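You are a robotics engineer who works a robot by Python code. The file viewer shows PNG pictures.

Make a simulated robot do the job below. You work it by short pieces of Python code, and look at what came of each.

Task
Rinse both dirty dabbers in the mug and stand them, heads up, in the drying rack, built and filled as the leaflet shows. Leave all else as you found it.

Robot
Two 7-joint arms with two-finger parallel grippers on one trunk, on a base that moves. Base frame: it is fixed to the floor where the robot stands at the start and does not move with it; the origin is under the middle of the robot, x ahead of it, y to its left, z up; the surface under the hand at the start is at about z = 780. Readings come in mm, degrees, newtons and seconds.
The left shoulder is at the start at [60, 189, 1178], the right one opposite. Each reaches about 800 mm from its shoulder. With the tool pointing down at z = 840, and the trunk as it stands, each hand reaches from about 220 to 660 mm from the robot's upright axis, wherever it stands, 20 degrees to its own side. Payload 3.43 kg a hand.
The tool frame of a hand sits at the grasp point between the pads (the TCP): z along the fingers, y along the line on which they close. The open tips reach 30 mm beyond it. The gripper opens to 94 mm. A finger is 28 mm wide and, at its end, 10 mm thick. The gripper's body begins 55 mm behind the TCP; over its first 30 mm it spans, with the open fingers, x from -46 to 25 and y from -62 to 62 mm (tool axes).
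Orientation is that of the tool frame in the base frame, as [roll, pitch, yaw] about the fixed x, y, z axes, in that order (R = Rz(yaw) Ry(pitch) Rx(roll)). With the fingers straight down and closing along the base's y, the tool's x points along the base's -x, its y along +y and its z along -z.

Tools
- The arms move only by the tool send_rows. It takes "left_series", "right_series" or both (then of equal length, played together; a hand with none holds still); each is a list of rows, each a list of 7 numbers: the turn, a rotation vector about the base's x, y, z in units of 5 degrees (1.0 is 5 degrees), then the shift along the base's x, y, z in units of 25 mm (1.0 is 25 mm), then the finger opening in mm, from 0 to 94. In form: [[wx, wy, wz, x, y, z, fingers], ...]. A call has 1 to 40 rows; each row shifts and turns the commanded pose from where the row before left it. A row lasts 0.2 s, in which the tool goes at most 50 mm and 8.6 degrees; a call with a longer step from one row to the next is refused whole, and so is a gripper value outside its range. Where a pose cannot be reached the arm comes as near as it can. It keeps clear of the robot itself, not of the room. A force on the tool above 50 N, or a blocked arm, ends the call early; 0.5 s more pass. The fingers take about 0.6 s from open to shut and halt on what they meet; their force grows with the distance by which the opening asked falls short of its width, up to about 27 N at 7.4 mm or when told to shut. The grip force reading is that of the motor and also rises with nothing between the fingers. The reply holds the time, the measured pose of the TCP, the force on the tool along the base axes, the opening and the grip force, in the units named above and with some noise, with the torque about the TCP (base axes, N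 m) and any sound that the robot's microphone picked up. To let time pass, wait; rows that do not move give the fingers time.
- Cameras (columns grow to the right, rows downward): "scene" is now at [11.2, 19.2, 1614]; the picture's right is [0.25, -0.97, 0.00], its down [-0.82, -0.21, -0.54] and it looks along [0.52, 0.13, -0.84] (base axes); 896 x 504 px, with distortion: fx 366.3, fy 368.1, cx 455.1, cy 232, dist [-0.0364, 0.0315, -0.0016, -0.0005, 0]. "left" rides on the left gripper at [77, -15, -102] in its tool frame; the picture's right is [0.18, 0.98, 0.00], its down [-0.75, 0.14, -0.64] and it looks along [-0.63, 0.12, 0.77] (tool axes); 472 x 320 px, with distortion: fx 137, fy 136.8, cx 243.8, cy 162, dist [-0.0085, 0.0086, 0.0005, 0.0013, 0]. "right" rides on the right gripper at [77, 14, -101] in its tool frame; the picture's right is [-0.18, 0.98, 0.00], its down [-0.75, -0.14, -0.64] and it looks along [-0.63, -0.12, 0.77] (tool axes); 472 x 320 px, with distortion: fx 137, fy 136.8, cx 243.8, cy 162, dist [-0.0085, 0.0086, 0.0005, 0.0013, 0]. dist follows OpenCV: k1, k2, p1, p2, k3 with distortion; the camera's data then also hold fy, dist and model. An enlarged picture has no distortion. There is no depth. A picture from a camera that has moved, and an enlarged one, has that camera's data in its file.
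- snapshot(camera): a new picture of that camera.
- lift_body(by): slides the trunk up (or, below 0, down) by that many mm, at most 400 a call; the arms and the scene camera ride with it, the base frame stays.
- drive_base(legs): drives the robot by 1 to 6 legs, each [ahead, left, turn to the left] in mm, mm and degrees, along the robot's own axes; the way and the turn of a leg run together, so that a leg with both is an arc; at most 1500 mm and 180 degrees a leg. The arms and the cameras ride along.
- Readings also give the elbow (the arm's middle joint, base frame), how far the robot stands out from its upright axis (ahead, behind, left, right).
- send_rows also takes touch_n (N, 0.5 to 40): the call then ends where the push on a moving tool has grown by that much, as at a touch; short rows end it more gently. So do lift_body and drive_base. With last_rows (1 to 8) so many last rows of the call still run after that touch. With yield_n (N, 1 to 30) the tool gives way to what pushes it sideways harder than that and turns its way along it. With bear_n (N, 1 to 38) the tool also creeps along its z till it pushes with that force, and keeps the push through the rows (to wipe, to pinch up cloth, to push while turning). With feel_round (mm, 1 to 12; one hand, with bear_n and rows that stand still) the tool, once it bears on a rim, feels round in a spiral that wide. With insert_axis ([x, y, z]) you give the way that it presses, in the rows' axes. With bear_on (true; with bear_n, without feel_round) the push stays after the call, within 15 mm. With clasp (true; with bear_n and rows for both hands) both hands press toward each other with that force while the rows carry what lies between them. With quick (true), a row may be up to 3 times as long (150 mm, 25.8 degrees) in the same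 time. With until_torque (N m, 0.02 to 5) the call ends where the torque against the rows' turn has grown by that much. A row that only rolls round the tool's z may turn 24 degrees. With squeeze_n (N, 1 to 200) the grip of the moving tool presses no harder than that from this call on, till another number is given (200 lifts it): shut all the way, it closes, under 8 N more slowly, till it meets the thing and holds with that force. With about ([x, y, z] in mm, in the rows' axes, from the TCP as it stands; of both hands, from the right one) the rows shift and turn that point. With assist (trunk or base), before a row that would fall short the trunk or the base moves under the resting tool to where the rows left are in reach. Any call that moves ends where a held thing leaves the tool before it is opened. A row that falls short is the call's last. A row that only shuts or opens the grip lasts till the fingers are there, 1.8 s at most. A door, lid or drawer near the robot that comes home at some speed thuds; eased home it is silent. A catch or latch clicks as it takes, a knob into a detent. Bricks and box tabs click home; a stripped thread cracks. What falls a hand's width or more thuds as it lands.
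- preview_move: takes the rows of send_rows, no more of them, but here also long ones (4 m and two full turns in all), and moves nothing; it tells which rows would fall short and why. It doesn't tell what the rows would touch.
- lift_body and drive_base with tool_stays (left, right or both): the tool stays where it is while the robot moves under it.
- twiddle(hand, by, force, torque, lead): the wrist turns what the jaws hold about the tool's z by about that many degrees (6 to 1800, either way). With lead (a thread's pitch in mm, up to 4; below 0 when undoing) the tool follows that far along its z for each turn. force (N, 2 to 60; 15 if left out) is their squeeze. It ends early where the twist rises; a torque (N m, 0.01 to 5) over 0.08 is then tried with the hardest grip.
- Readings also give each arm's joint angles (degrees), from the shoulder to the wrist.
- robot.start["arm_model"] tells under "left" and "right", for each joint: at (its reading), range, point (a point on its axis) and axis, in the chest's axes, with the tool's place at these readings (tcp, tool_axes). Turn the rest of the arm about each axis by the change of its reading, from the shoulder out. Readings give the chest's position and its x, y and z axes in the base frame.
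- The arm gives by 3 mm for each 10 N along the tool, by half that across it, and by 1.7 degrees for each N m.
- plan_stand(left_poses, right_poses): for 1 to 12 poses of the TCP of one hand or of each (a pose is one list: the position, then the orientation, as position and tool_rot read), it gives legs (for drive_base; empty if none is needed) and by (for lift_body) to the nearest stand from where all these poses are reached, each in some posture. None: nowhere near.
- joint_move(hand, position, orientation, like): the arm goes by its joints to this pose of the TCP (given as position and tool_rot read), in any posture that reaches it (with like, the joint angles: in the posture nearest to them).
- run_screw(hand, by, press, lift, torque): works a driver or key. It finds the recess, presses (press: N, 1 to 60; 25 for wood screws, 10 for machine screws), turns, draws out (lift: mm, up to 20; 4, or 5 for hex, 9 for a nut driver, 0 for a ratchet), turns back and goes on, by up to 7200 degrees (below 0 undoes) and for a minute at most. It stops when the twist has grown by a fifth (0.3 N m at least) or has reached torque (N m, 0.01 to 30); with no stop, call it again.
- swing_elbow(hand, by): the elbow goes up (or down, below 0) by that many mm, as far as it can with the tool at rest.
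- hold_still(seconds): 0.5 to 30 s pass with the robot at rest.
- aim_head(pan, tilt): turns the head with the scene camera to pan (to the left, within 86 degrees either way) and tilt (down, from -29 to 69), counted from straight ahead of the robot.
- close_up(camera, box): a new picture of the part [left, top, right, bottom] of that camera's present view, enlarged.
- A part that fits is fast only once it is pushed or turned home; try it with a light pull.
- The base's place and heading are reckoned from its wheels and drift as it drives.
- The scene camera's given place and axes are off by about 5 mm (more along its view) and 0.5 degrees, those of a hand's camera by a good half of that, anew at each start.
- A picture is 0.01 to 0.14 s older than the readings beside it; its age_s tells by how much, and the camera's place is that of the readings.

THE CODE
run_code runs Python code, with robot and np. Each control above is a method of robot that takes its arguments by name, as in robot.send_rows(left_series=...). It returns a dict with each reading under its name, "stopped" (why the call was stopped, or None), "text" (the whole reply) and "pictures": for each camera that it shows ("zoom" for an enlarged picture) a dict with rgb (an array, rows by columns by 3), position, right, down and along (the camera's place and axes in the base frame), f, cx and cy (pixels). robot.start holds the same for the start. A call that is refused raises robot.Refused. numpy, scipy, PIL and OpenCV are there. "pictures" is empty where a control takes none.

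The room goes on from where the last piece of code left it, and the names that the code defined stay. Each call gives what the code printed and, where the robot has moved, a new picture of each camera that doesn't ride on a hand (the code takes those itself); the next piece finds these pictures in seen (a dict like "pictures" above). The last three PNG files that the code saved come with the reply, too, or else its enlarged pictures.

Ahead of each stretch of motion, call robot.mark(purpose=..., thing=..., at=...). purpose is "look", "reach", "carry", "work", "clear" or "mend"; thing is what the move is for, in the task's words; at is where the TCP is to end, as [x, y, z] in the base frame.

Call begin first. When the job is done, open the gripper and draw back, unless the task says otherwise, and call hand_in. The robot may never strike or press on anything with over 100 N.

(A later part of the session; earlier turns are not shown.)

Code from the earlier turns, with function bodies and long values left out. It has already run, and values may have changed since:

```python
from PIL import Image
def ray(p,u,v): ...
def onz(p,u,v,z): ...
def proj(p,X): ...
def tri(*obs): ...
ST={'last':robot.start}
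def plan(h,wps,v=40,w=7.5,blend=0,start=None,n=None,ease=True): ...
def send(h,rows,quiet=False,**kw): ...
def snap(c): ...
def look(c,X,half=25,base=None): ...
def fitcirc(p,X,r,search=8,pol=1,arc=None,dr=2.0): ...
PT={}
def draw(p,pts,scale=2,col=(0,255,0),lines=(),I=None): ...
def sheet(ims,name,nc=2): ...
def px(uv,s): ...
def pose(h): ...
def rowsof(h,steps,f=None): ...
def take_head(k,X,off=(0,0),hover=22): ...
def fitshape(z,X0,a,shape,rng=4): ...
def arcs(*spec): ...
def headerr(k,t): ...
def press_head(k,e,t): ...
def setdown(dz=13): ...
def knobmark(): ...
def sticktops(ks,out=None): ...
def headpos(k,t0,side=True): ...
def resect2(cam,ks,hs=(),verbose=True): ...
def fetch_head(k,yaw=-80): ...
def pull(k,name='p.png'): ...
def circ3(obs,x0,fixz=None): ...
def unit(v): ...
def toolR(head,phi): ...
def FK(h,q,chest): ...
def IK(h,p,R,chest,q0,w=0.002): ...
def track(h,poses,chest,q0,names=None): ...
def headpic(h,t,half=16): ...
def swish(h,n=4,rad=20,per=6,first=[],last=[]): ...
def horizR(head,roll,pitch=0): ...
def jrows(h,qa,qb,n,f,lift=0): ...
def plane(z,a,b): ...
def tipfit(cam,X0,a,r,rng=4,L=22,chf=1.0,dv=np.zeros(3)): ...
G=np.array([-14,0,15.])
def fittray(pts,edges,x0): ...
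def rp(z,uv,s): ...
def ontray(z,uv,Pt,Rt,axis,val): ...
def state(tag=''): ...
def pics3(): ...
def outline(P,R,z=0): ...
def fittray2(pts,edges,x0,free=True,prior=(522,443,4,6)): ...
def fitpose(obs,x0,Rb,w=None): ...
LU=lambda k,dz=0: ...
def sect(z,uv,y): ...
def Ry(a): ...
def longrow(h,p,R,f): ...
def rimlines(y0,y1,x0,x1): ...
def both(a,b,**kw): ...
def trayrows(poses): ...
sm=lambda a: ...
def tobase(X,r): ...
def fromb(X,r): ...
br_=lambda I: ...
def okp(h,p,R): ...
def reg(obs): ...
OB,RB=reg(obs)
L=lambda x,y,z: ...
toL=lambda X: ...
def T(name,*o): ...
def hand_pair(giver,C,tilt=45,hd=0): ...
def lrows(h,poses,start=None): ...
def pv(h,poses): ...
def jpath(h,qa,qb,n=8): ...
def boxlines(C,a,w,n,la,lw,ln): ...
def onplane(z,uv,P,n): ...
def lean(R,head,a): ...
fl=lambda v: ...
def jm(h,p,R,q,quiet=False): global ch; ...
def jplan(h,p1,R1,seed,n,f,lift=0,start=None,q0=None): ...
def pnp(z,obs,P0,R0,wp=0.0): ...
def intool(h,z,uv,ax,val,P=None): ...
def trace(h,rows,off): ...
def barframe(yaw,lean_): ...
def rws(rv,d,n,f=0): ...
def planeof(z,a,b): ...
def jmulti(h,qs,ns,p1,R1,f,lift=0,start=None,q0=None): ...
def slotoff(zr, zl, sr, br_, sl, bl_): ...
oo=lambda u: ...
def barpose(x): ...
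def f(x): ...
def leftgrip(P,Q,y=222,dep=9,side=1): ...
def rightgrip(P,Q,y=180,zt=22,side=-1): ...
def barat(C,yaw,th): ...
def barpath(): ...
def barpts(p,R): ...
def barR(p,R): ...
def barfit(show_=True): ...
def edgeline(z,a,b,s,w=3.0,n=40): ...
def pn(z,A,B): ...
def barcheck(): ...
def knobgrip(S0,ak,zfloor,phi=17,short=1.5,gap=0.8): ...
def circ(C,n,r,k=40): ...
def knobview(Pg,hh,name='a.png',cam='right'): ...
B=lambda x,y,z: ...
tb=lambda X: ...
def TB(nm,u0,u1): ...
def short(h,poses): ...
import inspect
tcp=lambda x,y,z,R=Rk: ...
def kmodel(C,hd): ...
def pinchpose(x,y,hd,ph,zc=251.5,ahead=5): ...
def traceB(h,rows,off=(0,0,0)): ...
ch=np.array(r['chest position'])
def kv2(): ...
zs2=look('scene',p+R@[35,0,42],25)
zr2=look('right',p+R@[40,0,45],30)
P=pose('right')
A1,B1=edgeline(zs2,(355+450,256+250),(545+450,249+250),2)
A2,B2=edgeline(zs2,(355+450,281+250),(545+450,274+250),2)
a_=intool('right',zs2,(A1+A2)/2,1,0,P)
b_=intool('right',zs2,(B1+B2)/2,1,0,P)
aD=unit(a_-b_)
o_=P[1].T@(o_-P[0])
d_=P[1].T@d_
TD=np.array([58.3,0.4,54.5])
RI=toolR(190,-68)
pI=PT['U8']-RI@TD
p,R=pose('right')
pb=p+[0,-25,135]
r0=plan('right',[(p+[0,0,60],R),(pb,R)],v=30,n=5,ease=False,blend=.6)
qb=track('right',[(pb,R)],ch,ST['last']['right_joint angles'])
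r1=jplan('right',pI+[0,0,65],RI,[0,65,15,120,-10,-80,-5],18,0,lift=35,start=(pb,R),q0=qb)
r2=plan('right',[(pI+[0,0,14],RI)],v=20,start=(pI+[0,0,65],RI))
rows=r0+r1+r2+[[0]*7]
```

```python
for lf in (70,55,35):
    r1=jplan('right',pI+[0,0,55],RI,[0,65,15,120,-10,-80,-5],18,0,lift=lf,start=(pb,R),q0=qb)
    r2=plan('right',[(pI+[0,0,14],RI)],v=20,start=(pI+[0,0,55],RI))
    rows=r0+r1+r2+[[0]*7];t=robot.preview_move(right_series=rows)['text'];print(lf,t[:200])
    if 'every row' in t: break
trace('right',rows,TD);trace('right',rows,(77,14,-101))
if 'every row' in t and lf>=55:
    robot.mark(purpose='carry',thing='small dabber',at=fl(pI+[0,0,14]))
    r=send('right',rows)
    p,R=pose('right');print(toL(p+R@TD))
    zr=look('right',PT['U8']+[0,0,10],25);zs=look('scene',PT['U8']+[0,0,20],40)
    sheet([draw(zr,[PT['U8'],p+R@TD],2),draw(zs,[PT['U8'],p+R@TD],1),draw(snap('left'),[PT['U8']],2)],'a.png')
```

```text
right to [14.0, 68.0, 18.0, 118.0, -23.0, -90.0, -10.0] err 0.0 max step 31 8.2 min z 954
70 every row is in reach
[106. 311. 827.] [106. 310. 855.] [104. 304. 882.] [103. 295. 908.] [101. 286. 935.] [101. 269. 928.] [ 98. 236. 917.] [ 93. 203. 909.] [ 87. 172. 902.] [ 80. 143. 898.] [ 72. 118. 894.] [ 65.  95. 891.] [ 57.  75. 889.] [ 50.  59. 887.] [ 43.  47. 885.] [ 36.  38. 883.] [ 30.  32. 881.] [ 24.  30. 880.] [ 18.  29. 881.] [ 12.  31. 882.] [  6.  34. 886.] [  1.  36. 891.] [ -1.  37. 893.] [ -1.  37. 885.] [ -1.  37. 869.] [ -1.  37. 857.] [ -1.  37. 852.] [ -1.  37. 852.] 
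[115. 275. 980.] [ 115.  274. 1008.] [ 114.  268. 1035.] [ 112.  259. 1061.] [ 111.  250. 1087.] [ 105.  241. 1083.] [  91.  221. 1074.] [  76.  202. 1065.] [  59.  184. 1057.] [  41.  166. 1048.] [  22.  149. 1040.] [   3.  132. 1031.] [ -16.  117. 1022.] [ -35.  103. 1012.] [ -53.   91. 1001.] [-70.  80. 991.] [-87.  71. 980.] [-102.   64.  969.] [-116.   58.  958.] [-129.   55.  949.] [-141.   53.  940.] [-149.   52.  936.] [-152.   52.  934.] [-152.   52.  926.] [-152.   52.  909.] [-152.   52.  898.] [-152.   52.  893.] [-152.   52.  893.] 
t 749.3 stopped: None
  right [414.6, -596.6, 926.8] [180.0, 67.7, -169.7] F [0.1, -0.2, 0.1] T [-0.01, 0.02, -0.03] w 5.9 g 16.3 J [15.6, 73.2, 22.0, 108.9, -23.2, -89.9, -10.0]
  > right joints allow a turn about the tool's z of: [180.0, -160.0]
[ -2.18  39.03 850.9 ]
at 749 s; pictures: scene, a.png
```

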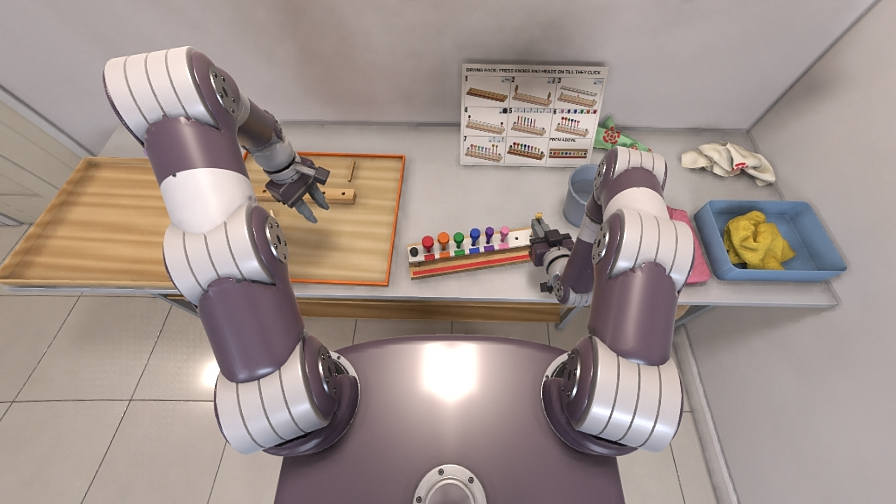

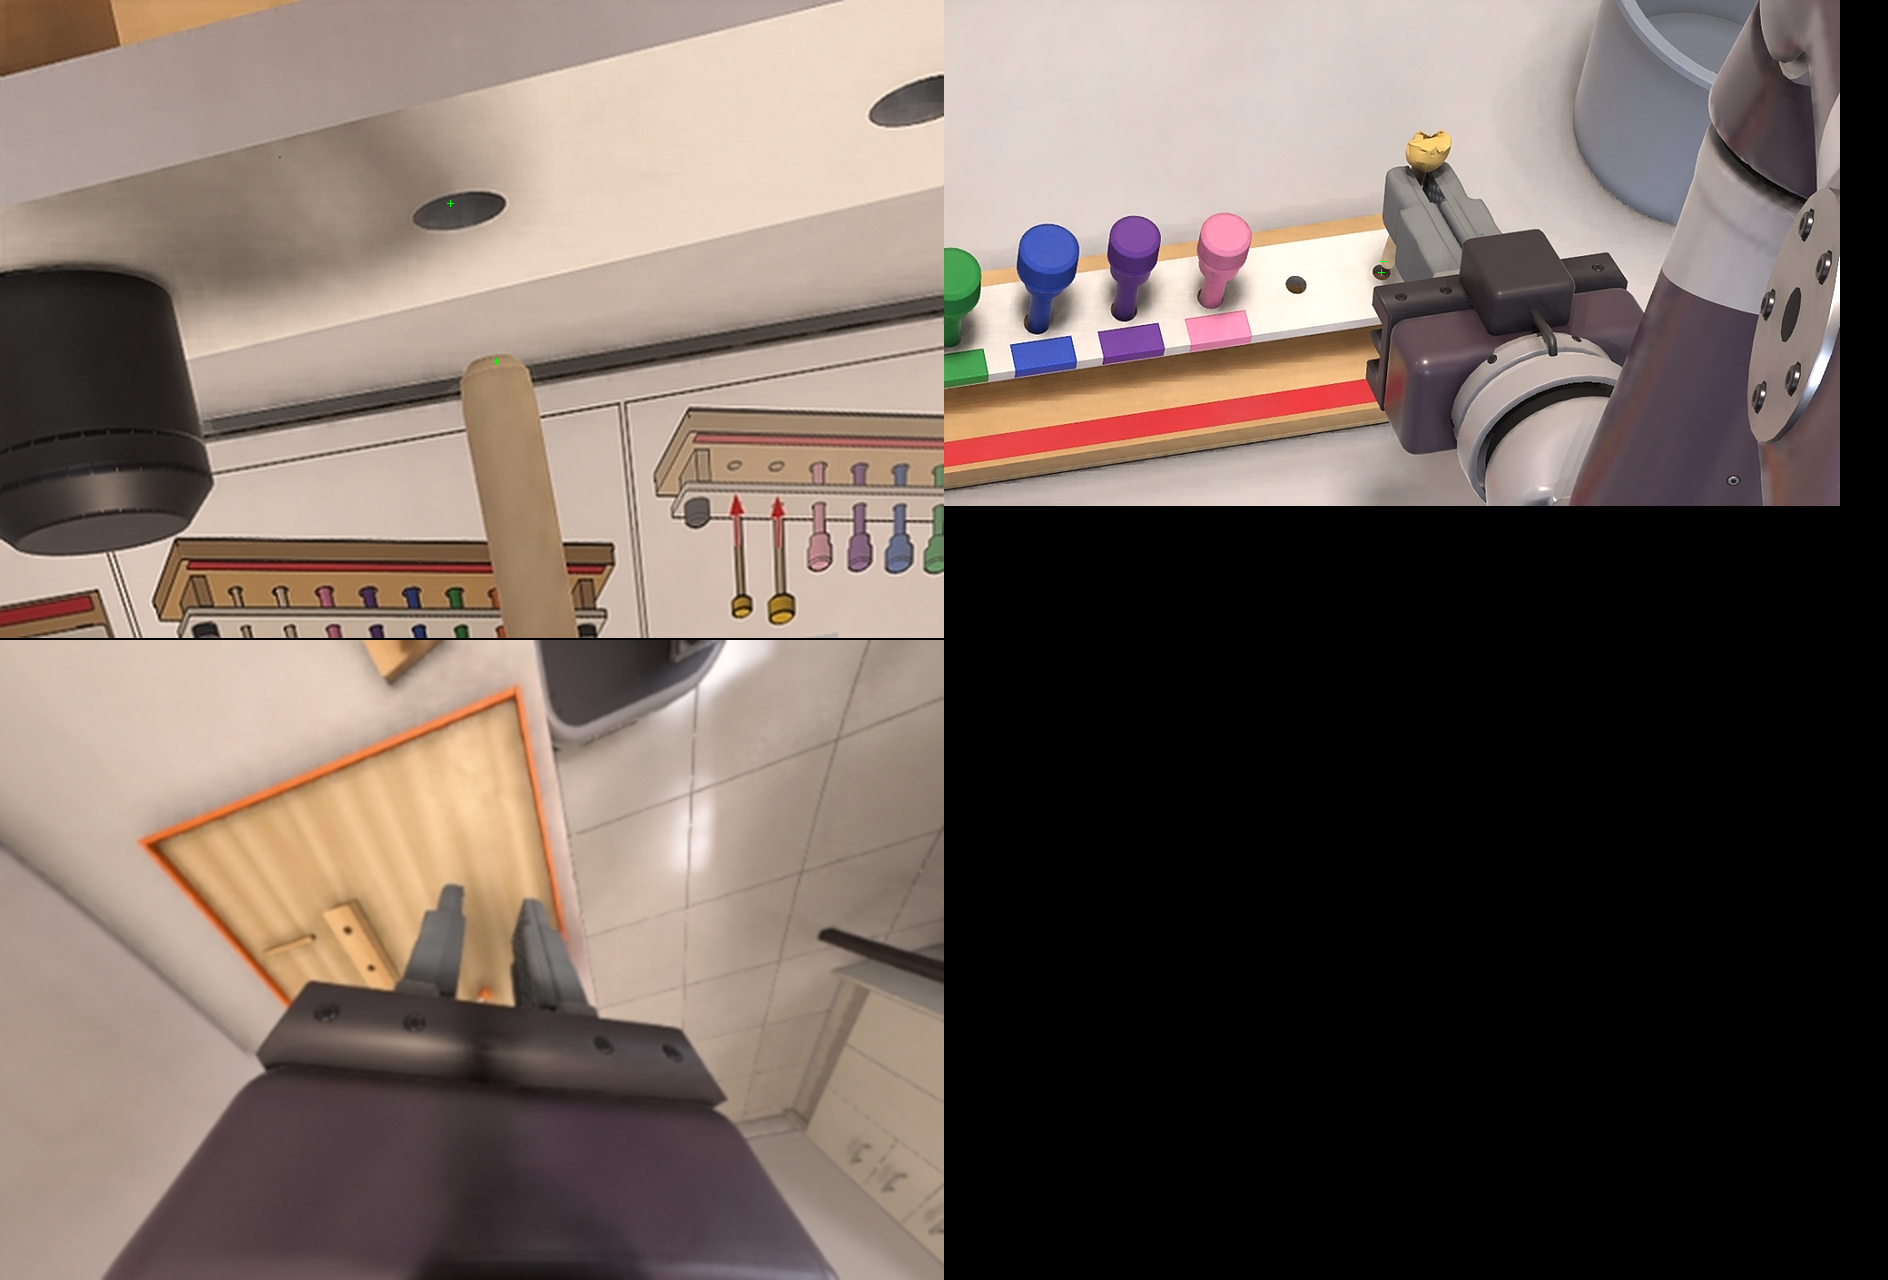

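```python
def dview(U,T_,name='a.png'):
    p,R=pose('right');X=p+R@T_
    zr=look('right',(X+PT[U])/2,14);zs=look('scene',(X+PT[U])/2,10);uv=(proj(zs,PT[U]+[0,0,8])+.5)*6
    l,t=int(uv[0]-236),int(uv[1]-160)
    I=Image.fromarray(zs['rgb']).resize((zs['rgb'].shape[1]*6,zs['rgb'].shape[0]*6),Image.BICUBIC).crop((l,t,l+472,t+320)).resize((944,640),Image.BICUBIC)
    sheet([draw(zr,[],2),I],name)
    cs=lambda u,v:(((u-944)/2+l)/6-.5,(v/2+t)/6-.5)
    return zr,zs,cs
zr,zs,cs=dview('U8',TD)
```

```text
at 749 s; pictures: a.png
```

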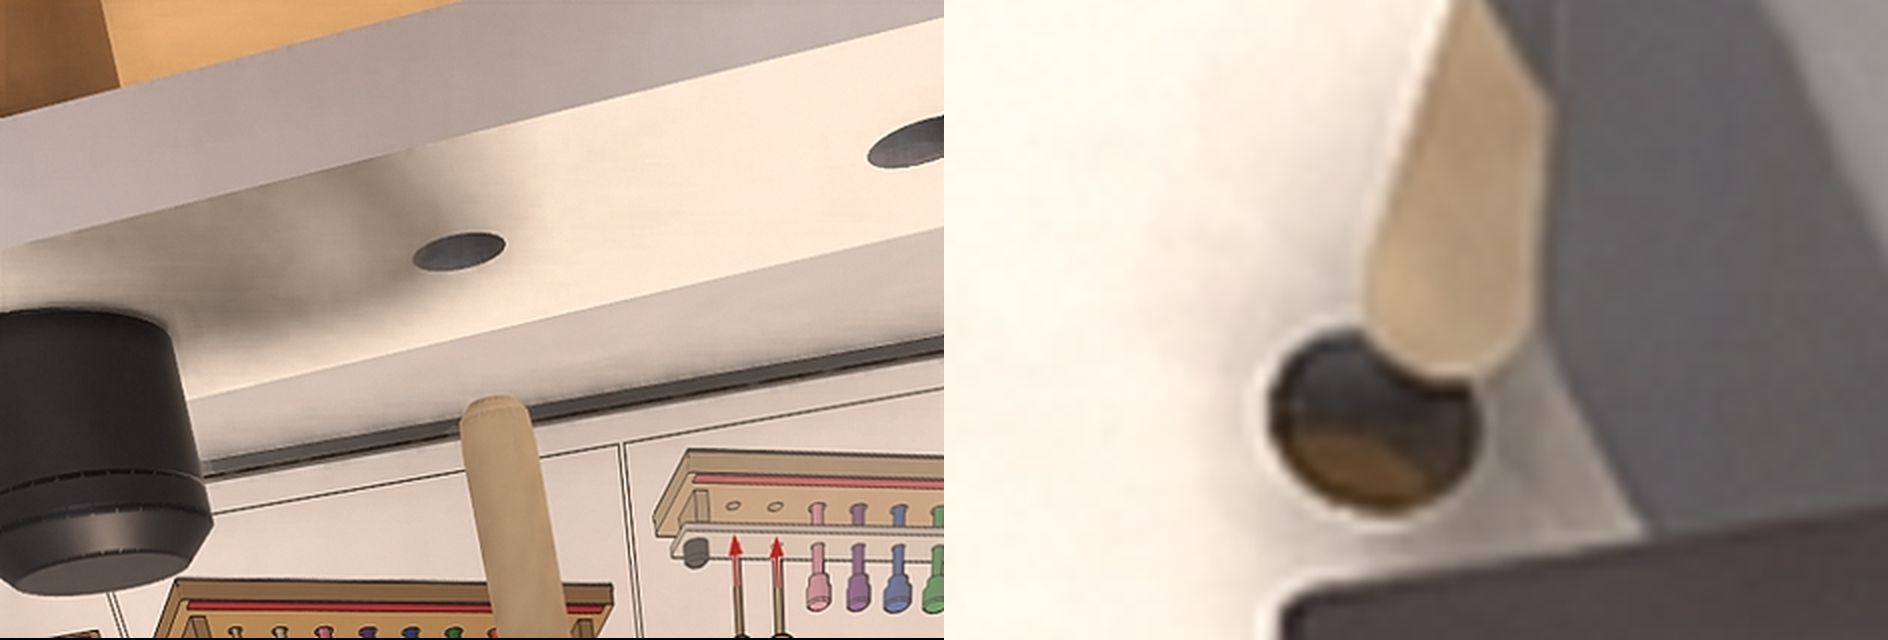

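```python
Hh,e1=tri((zr,*px((459,251),2)),(zs,*cs(1376,422)));Tt,e2=tri((zr,*px((495,415),2)),(zs,*cs(1450,305)))
print(Hh-PT['U8'],e1,RB.T@(Tt-Hh),e2)
```

```text
[-0.44  0.43  0.81] [0.2, 0.2] [-2.48  0.6  13.4 ] [0.4, 0.4]
at 749 s; pictures: none, as the robot has not moved
```

```python
d=RB@np.array([2.3,-0.6,0])
robot.mark(purpose='carry',thing='small dabber',at=fl(pI+[0,0,-48]))
r=send('right',rowsof('right',[([d[0],d[1],-5],2),([0,0,-4],1),([0,0,0],2)]))
zr,zs,cs=dview('U8',TD)
```

```text
t 750.4 stopped: None
  right [416.2, -597.0, 916.4] [179.9, 67.7, -169.7] F [0.0, -0.1, 0.5] T [-0.01, 0.01, -0.05] w 5.9 g 17.0 J [15.6, 75.1, 21.8, 106.8, -23.2, -89.4, -9.8]
  > right joints allow a turn about the tool's z of: [180.0, -160.0]
at 750 s; pictures: scene, a.png
```

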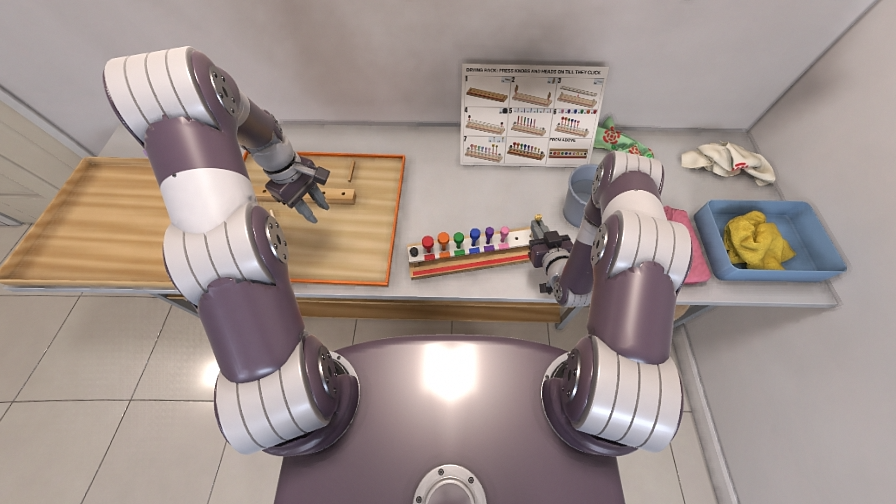

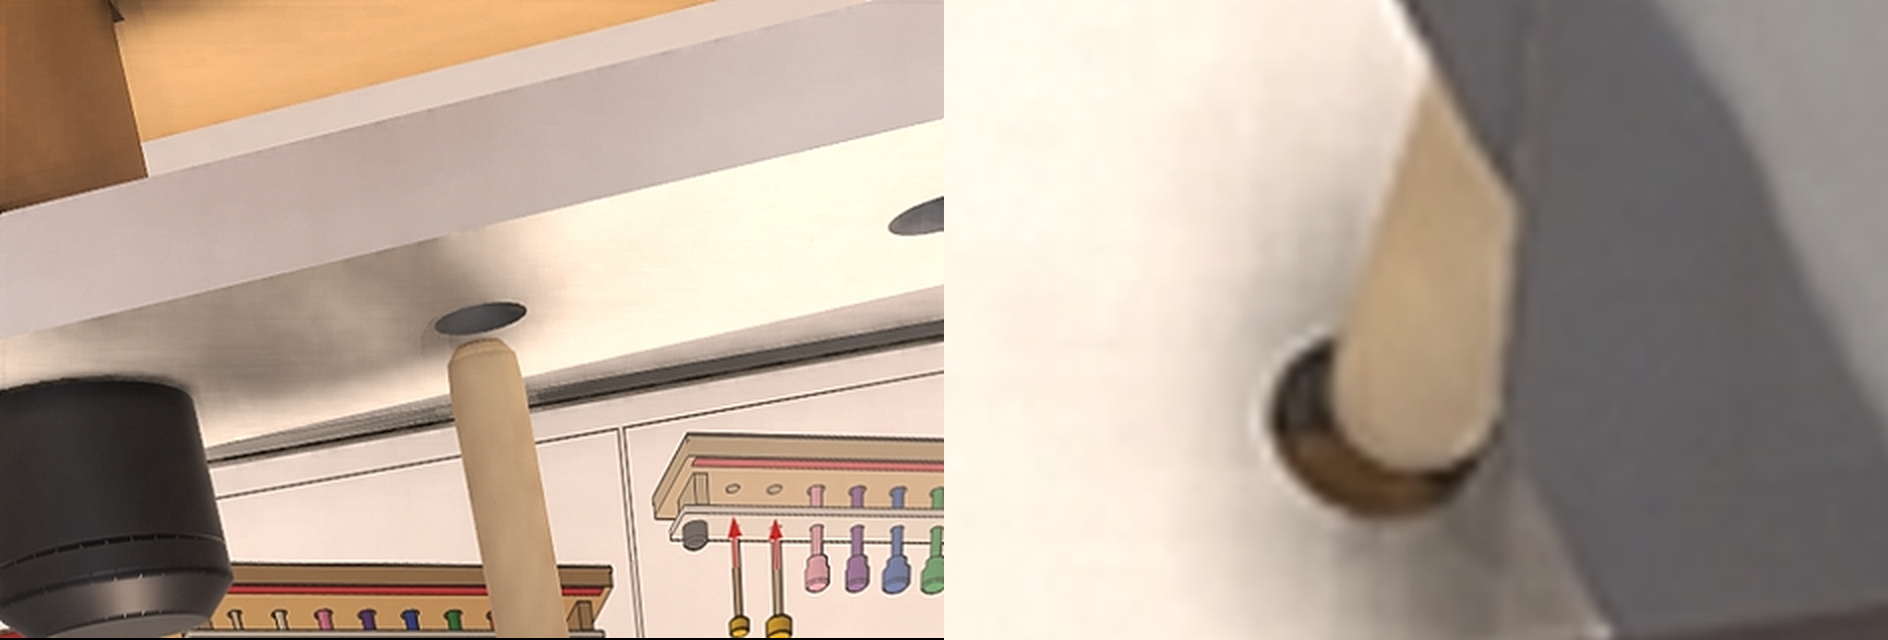

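```python
Hh,e1=tri((zr,*px((481,318),2)),(zs,*cs(1379,424)));Tt,e2=tri((zr,*px((483,358),2)),(zs,*cs(1417,394)))
e=Tt-Hh;print(RB.T@e,e2)
z0=pose('right')[0][2]
r=send('right',rowsof('right',[([-e[0]*.7,-e[1]*.7,-1.5],1),([0,0,-9],3)]),touch_n=2)
if r['stopped'] is None:
    r=send('right',rowsof('right',[([0,0,-39],9)]),touch_n=2.5)
print('went down',z0-pose('right')[0][2])
zr=look('right',PT['U8']+[0,0,-15],45);zs=look('scene',PT['U8']+[0,0,20],40)
sheet([draw(zr,[],2),draw(zs,[],1)],'a.png')
```

```text
[-0.63 -0.53  3.2 ] [0.6, 0.6]
t 751.7 stopped: None
  right [417.5, -596.8, 906.6] [179.9, 67.7, -170.0] F [0.0, 0.2, 0.6] T [0.01, 0.02, -0.01] w 5.9 g 16.2 J [15.7, 76.9, 21.6, 104.8, -23.3, -89.1, -9.7]
  > right joints allow a turn about the tool's z of: [180.0, -160.0]
t 754.3 stopped: None
  right [417.6, -596.4, 868.5] [180.0, 67.7, -170.0] F [-0.6, -0.3, 0.2] T [0.01, -0.01, -0.01] w 5.9 g 17.0 J [15.6, 84.2, 21.0, 96.9, -23.2, -88.0, -9.2]
  > right joints allow a turn about the tool's z of: [180.0, -160.0]
went down 48.542096291832195
at 754 s; pictures: scene, a.png
```

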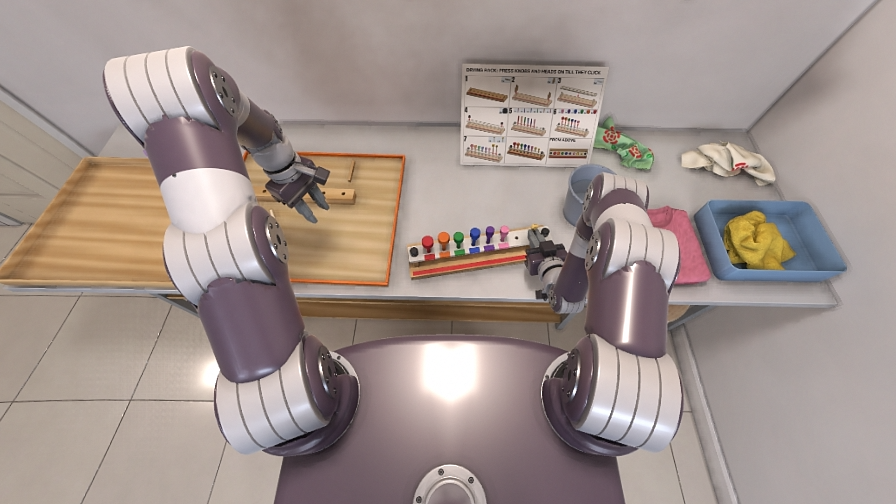

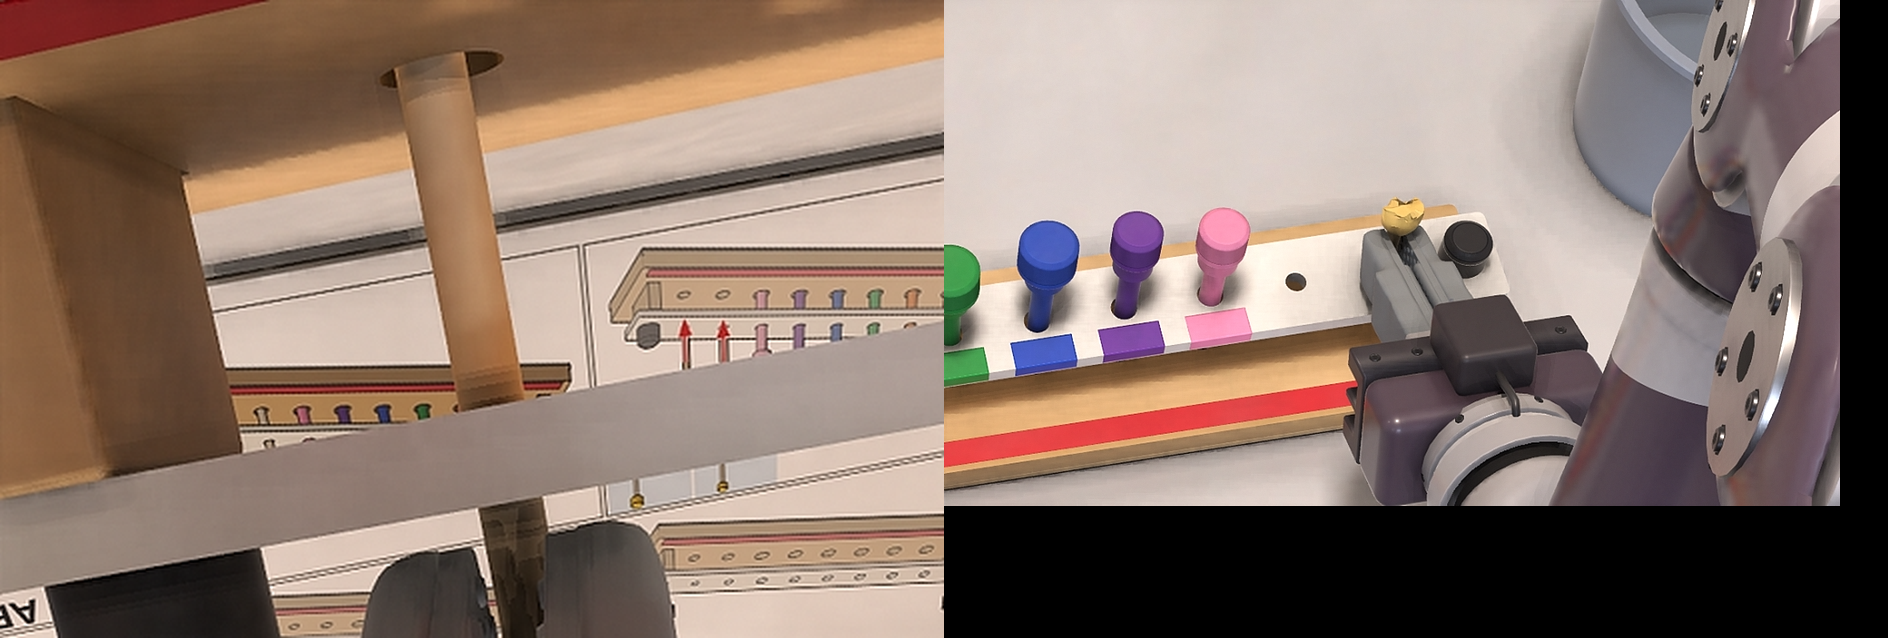

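```python
r=send('right',rowsof('right',[([0,0,-3],2)]),touch_n=2)
robot.mark(purpose='clear',thing='small dabber',at=fl(pose('right')[0]))
r=send('right',[[0,0,0,0,0,0,11.],[0,0,0,0,0,0,18.],[0,0,0,0,0,0,18.]])
zr=look('right',PT['U8']+[0,0,-5],55);zs=look('scene',PT['U8']+[0,0,20],40)
sheet([draw(zr,[],2),draw(zs,[],1)],'a.png')
for n in ('HH','qh','RRh','G','alpha','AL','al'):
    print(n,globals().get(n))
```

```text
t 755.2 stopped: None
  right [417.7, -598.3, 865.2] [180.0, 67.7, -170.0] F [-0.7, 0.2, -0.8] T [0.03, 0.01, 0.02] w 5.9 g 16.9 J [15.7, 84.8, 21.0, 96.4, -23.4, -88.0, -9.2]
  > right joints allow a turn about the tool's z of: [180.0, -160.0]
t 756.2 stopped: None
  right [417.4, -598.0, 865.4] [179.9, 67.6, -169.9] F [-0.9, -0.2, 0.7] T [0.04, -0.02, 0.03] w 17.5 g 0.1 J [15.7, 84.6, 21.0, 96.5, -23.3, -87.9, -9.2]
  > right joints allow a turn about the tool's z of: [180.0, -160.0]
HH [ 490. -530. 1070.]
qh [  21.05   51.97   34.17   95.78 -101.05  -89.57   88.17]
RRh [[-0.98  0.    0.17]
 [ 0.17 -0.    0.98]
 [ 0.    1.   -0.  ]]
G [-14.   0.  15.]
alpha None
AL None
al 46
at 756 s; pictures: scene, a.png
```

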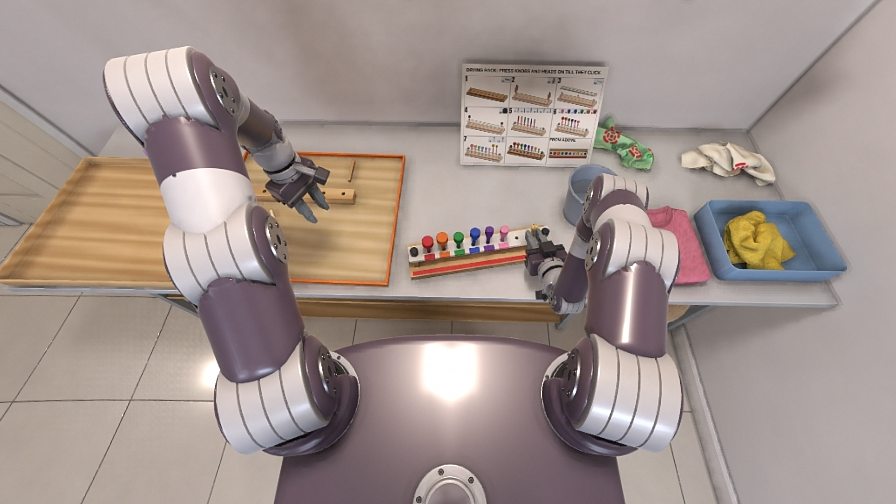

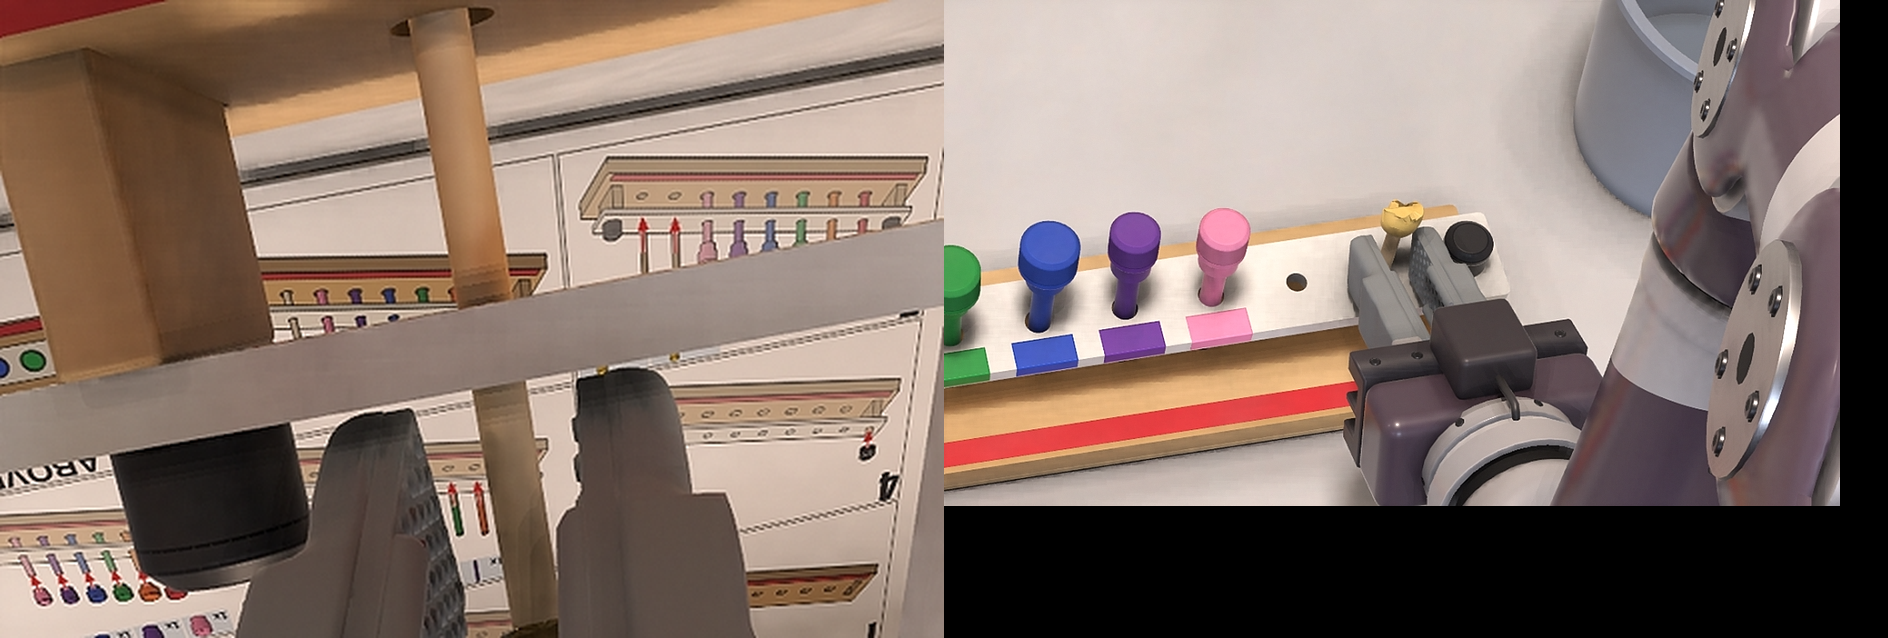

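```python
ss_=snap('scene');F0=onz(ss_,278,236,797);T0=onz(ss_,271,210,789);print(F0,T0,np.linalg.norm(F0-T0));hdL=np.degrees(np.arctan2(*(F0-T0)[1::-1]));print(hdL)
print(ST['last']['chest position'],ST['last']['left_joint angles'])
zm=look('scene',np.array([567,-772,919.]),90);draw(zm,[],2,lines=[circ(np.array([564,-774,919.]),np.array([0,0,1.]),68)]).save('a.png')
Rp=toolR(hdL,30);pp=T0-Rp@G
for st in [(-59,-100),(0,-100),(40,-100),(40,-200),(0,0)]:
    c=np.array([st[0],st[1],1272.]);q,e=IK('left',pp,Rp,c,np.array([20,70,0,90,0,45,0.]));print(st,np.round(q),round(e,1))
```

```text
[456.39 120.76 797.  ] [549.22 168.95 789.  ] 104.90050433844654
-152.56573442257675
[-55.2, -383.5, 1270.2] [19.8, 54.5, -9.5, 101.8, 10.1, 41.5, 31.8]
(-59, -100) [ 11. 107. -12.  36.   9.  55.  12.] 65.3
(0, -100) [ 12. 104. -12.  47.   9.  55.  10.] 44.7
(40, -100) [ 13. 103. -12.  53.   8.  55.   9.] 30.7
(40, -200) [ 23. 104. -12.  49.   3.  55.   3.] 40.6
(0, 0) [  2. 104. -12.  47.  14.  55.  17.] 39.6
at 756 s; pictures: a.png
```

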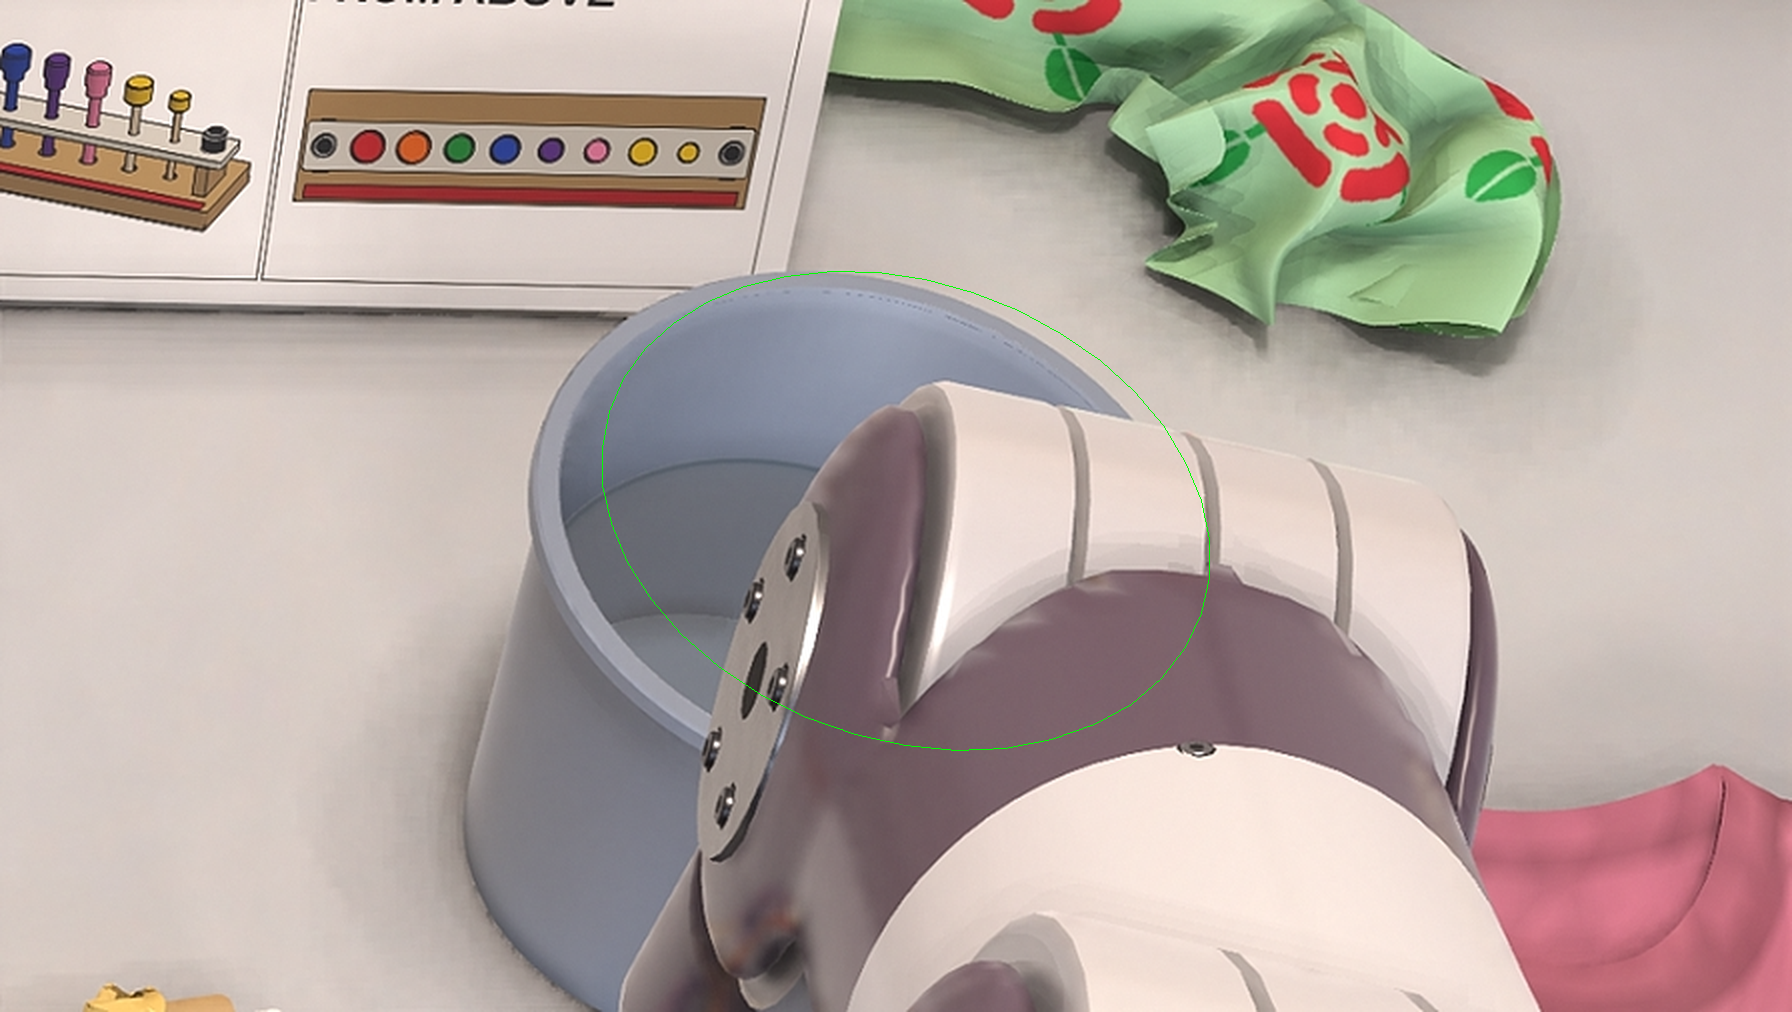

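```python
GL=np.array([-13,0,26.5]);aL=np.array([np.sin(np.radians(82)),0,np.cos(np.radians(82))])
Rp=toolR(hdL,12);pp=T0-Rp@GL
for st in [(-59,-100),(0,-100),(40,-100),(40,-200),(0,0),(-20,-50)]:
    c=np.array([st[0],st[1],1272.]);q,e=IK('left',pp,Rp,c,np.array([20,70,0,90,0,45,0.]));print(st,np.round(q),round(e,1))
MUG=np.array([560,-763,919.])
for st in [(-20,-640),(0,-600),(-20,-560)]:
    c=np.array([st[0],st[1],1272.]);print(st)
    for hd_ in (149,160):
        Rw=toolR(hd_,-60);pw=MUG+[0,0,-72]-Rw@(GL+aL*100)
        q,e=IK('left',pw,Rw,c,np.array([-20,80,10,70,0,-50,0.]));print('  rinse',hd_,np.round(pw),np.round(q),round(e,1))
    pI7=PT['U7']+[0,0,-50]-RI@TD;q,e=IK('right',pI7,RI,c,np.array([-30,90,15,90,20,-85,0.]));print('  insert',np.round(q),round(e,1))
```

```text
(-59, -100) [  9. 110. -12.  30.   4.  55.  16.] 26.9
(0, -100) [ 11. 105. -12.  42.   4.  55.  14.] 3.8
(40, -100) [11. 95. -6. 59.  5. 44. 12.] 0.0
(40, -200) [ 22. 105. -12.  45.   1.  55.   4.] 0.1
(0, 0) [ -0. 104. -10.  42.   7.  55.  23.] 0.0
(-20, -50) [  5. 107. -12.  39.   6.  55.  19.] 8.8
(-20, -640)
  rinse 149 [ 567. -767.  942.] [-31.  76.  10.  75.  -0. -41.   0.] 0.0
  rinse 160 [ 568. -766.  942.] [-35.  77.   9.  74.  20. -41.  -8.] 0.0
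  insert [-53.  89.  12.  88.  41. -75.   6.] 0.0
(0, -600)
  rinse 149 [ 567. -767.  942.] [-37.  77.   9.  73.   7. -39.  -3.] 0.0
  rinse 160 [ 568. -766.  942.] [-41.  79.   7.  72.  28. -40. -12.] 0.0
  insert [-51.  88.  16.  93.  38. -81.  11.] 0.0
(-20, -560)
  rinse 149 [ 567. -767.  942.] [-39.  84.   4.  62.  14. -30.  -8.] 0.0
  rinse 160 [ 568. -766.  942.] [-43.  87.   0.  61.  39. -32. -23.] 0.0
  insert [-41.  87.  18.  95.  29. -85.  10.] 0.0
at 756 s; pictures: none, as the robot has not moved
```

```python
def hand_over(Pt,hd,be,al=82,TDx=TD):
    u=np.array([np.cos(np.radians(hd)),np.sin(np.radians(hd)),0]);a=u*np.cos(np.radians(be))+np.array([0,0,np.sin(np.radians(be))]);m=np.array([-u[1],u[0],0])
    RL_=toolR(hd,90-al+be);c,s=np.cos(np.radians(68)),np.sin(np.radians(68))
    z=-a*c+m*s;x=-a*s-m*c;RR_=np.stack([x,np.cross(z,x),z],1)
    return (Pt-RL_@GL,RL_),(Pt-RR_@TDx,RR_),a
c=np.array([-10,-610,1272.])
for Pt in ([440,-600,1000],[460,-640,1000],[470,-600,1040]):
  for hd_,be in [(-80,30),(-95,30),(-70,35)]:
    (pl_,RL_),(pr_,RR_),a=hand_over(np.array(Pt,float),hd_,be)
    ql,el=IK('left',pl_,RL_,c,np.array([0,60,0,110,-40,30,100.]));qr,er=IK('right',pr_,RR_,c,np.array([-10,65,20,115,0,-88,40.]))
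    print(Pt,hd_,be,'L',np.round(ql),round(el,1),'R',np.round(qr),round(er,1),np.round(FK('right',qr,c)[2][5]-c))
```

```text
[440, -600, 1000] -80 30 L [ -7.  41.  20. 102.  85.  36.  28.] 0.0 R [  -9.   60.   25.  123.  -20. -106.   52.] 0.0 [ 257. -157. -197.]
[440, -600, 1000] -95 30 L [ -7.  50.   8. 100.  66.  42.  33.] 0.0 R [ -29.   58.   31.  122.   15. -109.   70.] 0.0 [ 221. -102. -197.]
[440, -600, 1000] -70 35 L [ -6.  39.  25. 105. 104.  39.  16.] 0.0 R [ -2.  58.  21. 122. -35. -95.  44.] 0.0 [ 287. -182. -186.]
[460, -640, 1000] -80 30 L [-13.  46.  14.  99.  84.  35.  35.] 0.0 R [   2.   60.   23.  121.  -31. -100.   49.] 0.0 [ 277. -197. -197.]
[460, -640, 1000] -95 30 L [-11.  54.   4.  96.  65.  42.  40.] 0.0 R [ -15.   59.   29.  123.    1. -110.   62.] 0.0 [ 241. -142. -197.]
[460, -640, 1000] -70 35 L [-12.  39.  28.  97. 104.  36.  24.] 0.0 R [  7.  59.  19. 120. -44. -90.  45.] 0.0 [ 307. -222. -186.]
[470, -600, 1040] -80 30 L [ -7.  43.   8. 103.  73.  38.  42.] 0.0 R [ -8.  53.  20. 126. -21. -97.  55.] 0.0 [ 287. -157. -157.]
[470, -600, 1040] -95 30 L [ -6.  52.  -3. 100.  58.  47.  44.] 0.0 R [ -25.   52.   24.  128.   10. -102.   66.] 0.0 [ 251. -102. -157.]
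[470, -600, 1040] -70 35 L [ -6.  37.  19. 104.  92.  38.  31.] 0.0 R [ -2.  52.  17. 125. -36. -88.  49.] 0.0 [ 317. -182. -146.]
at 756 s; pictures: none, as the robot has not moved
```

```python
rb=ST['last'];HB=rb['robot x, y, heading'][2];print(rb['robot x, y, heading'])
p,R=pose('right');u=np.array([np.cos(np.radians(10)),np.sin(np.radians(10)),0])
PARKR=B(410,-400,1040)
rr=plan('right',[(p-u*30+[0,0,12],R,18),(p-u*42+[0,-25,75],R,22),(PARKR,toolR(182,-62),26)],v=26,w=5,blend=0.7)
pl0=B(489,269,905);rl=plan('left',[(pl0,toolR(hdL+HB,12),22)],n=len(rr))
t=robot.preview_move(right_series=rr,left_series=rl)['text'];print(t[:400]);trace('right',rr,(0,0,30))
if 'every row' in t:
    robot.mark(purpose='clear',thing='small dabber (left hand turns toward the large dabber)',at=fl(PARKR))
    r=both(rl,rr)
    zs=look('scene',L(0,180,838),190);draw(zs,[],2).save('a.png')
```

```text
[-58.9, -382.3, 0.7]
every row is in reach
[-12.  38. 859.] [-29.  35. 872.] [-37.  28. 893.] [-43.  19. 915.] [-49.   6. 933.] [-56. -14. 947.] [-62. -34. 960.] [-68. -54. 973.] [-75. -74. 986.] [ -81.  -94. 1000.] [ -87. -114. 1013.] [ -92. -128. 1022.] [ -94. -134. 1026.] 
t 760.0 stopped: None
  left [429.4, -103.6, 905.8] [180.0, -12.0, -151.9] F [-1.1, -0.3, -1.6] T [0.02, -0.01, 0.03] w 22.2 g 0.1 J [12.7, 76.9, -6.7, 80.8, 4.6, 40.8, 10.8]
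  right [357.0, -777.4, 1039.2] [-179.3, 61.8, -177.3] F [1.2, 1.2, 0.1] T [-0.02, -0.03, 0.0] w 25.7 g 0.1 J [52.1, 48.3, 17.4, 122.6, -50.2, -67.1, -7.5]
  > left joints allow a turn about the tool's z of: [180.0, -160.0]
  > right joints allow a turn about the tool's z of: [180.0, -170.0]
at 760 s; pictures: scene, a.png
```

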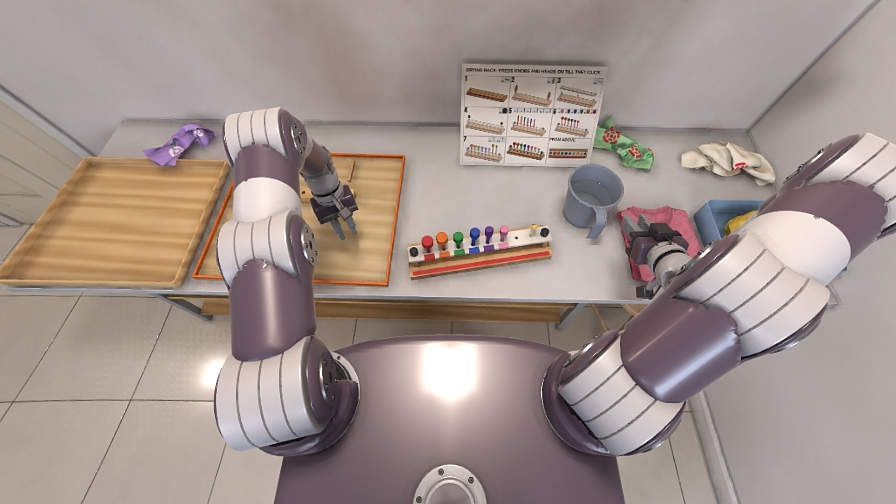

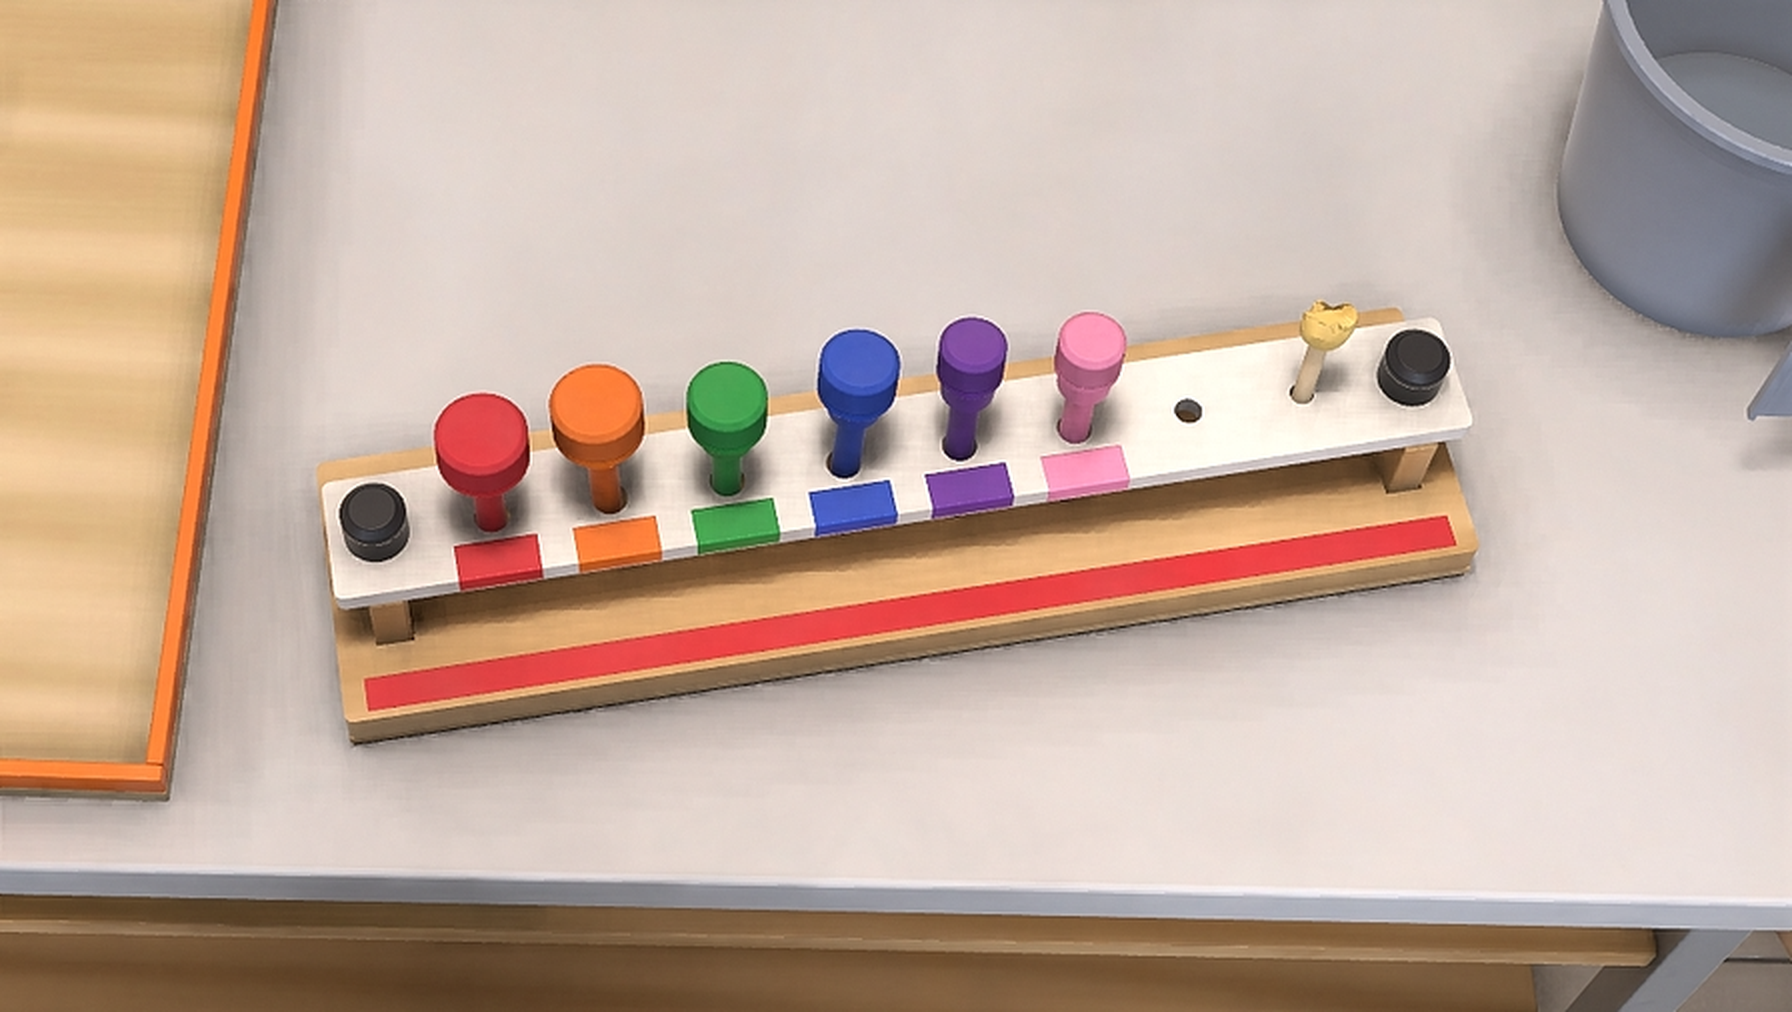

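```python
zm=look('scene',np.array([560,-763,919.]),90)
C,r_,e_,inl=fitcirc(zm,np.array([560,-763,919.]),68,10);print(C,r_,e_,inl,toL(C))
zlf=look('scene',np.array([800,-610,915.]),260);sRef=snap('scene')
sheet([draw(zm,[],1,lines=[circ(C,np.array([0,0,1.]),r_)]),draw(zlf,[],1)],'a.png')
s0=robot.start['pictures']['scene'];Image.fromarray(s0['rgb']).resize((1792,1008),Image.LANCZOS).save('b.png')
```

```text
[ 557.78 -764.03  919.  ] 68.63812358555678 0.18074478383099546 0.6666666666666666 [  80.84 -152.98  919.  ]
at 760 s; pictures: a.png, b.png
```

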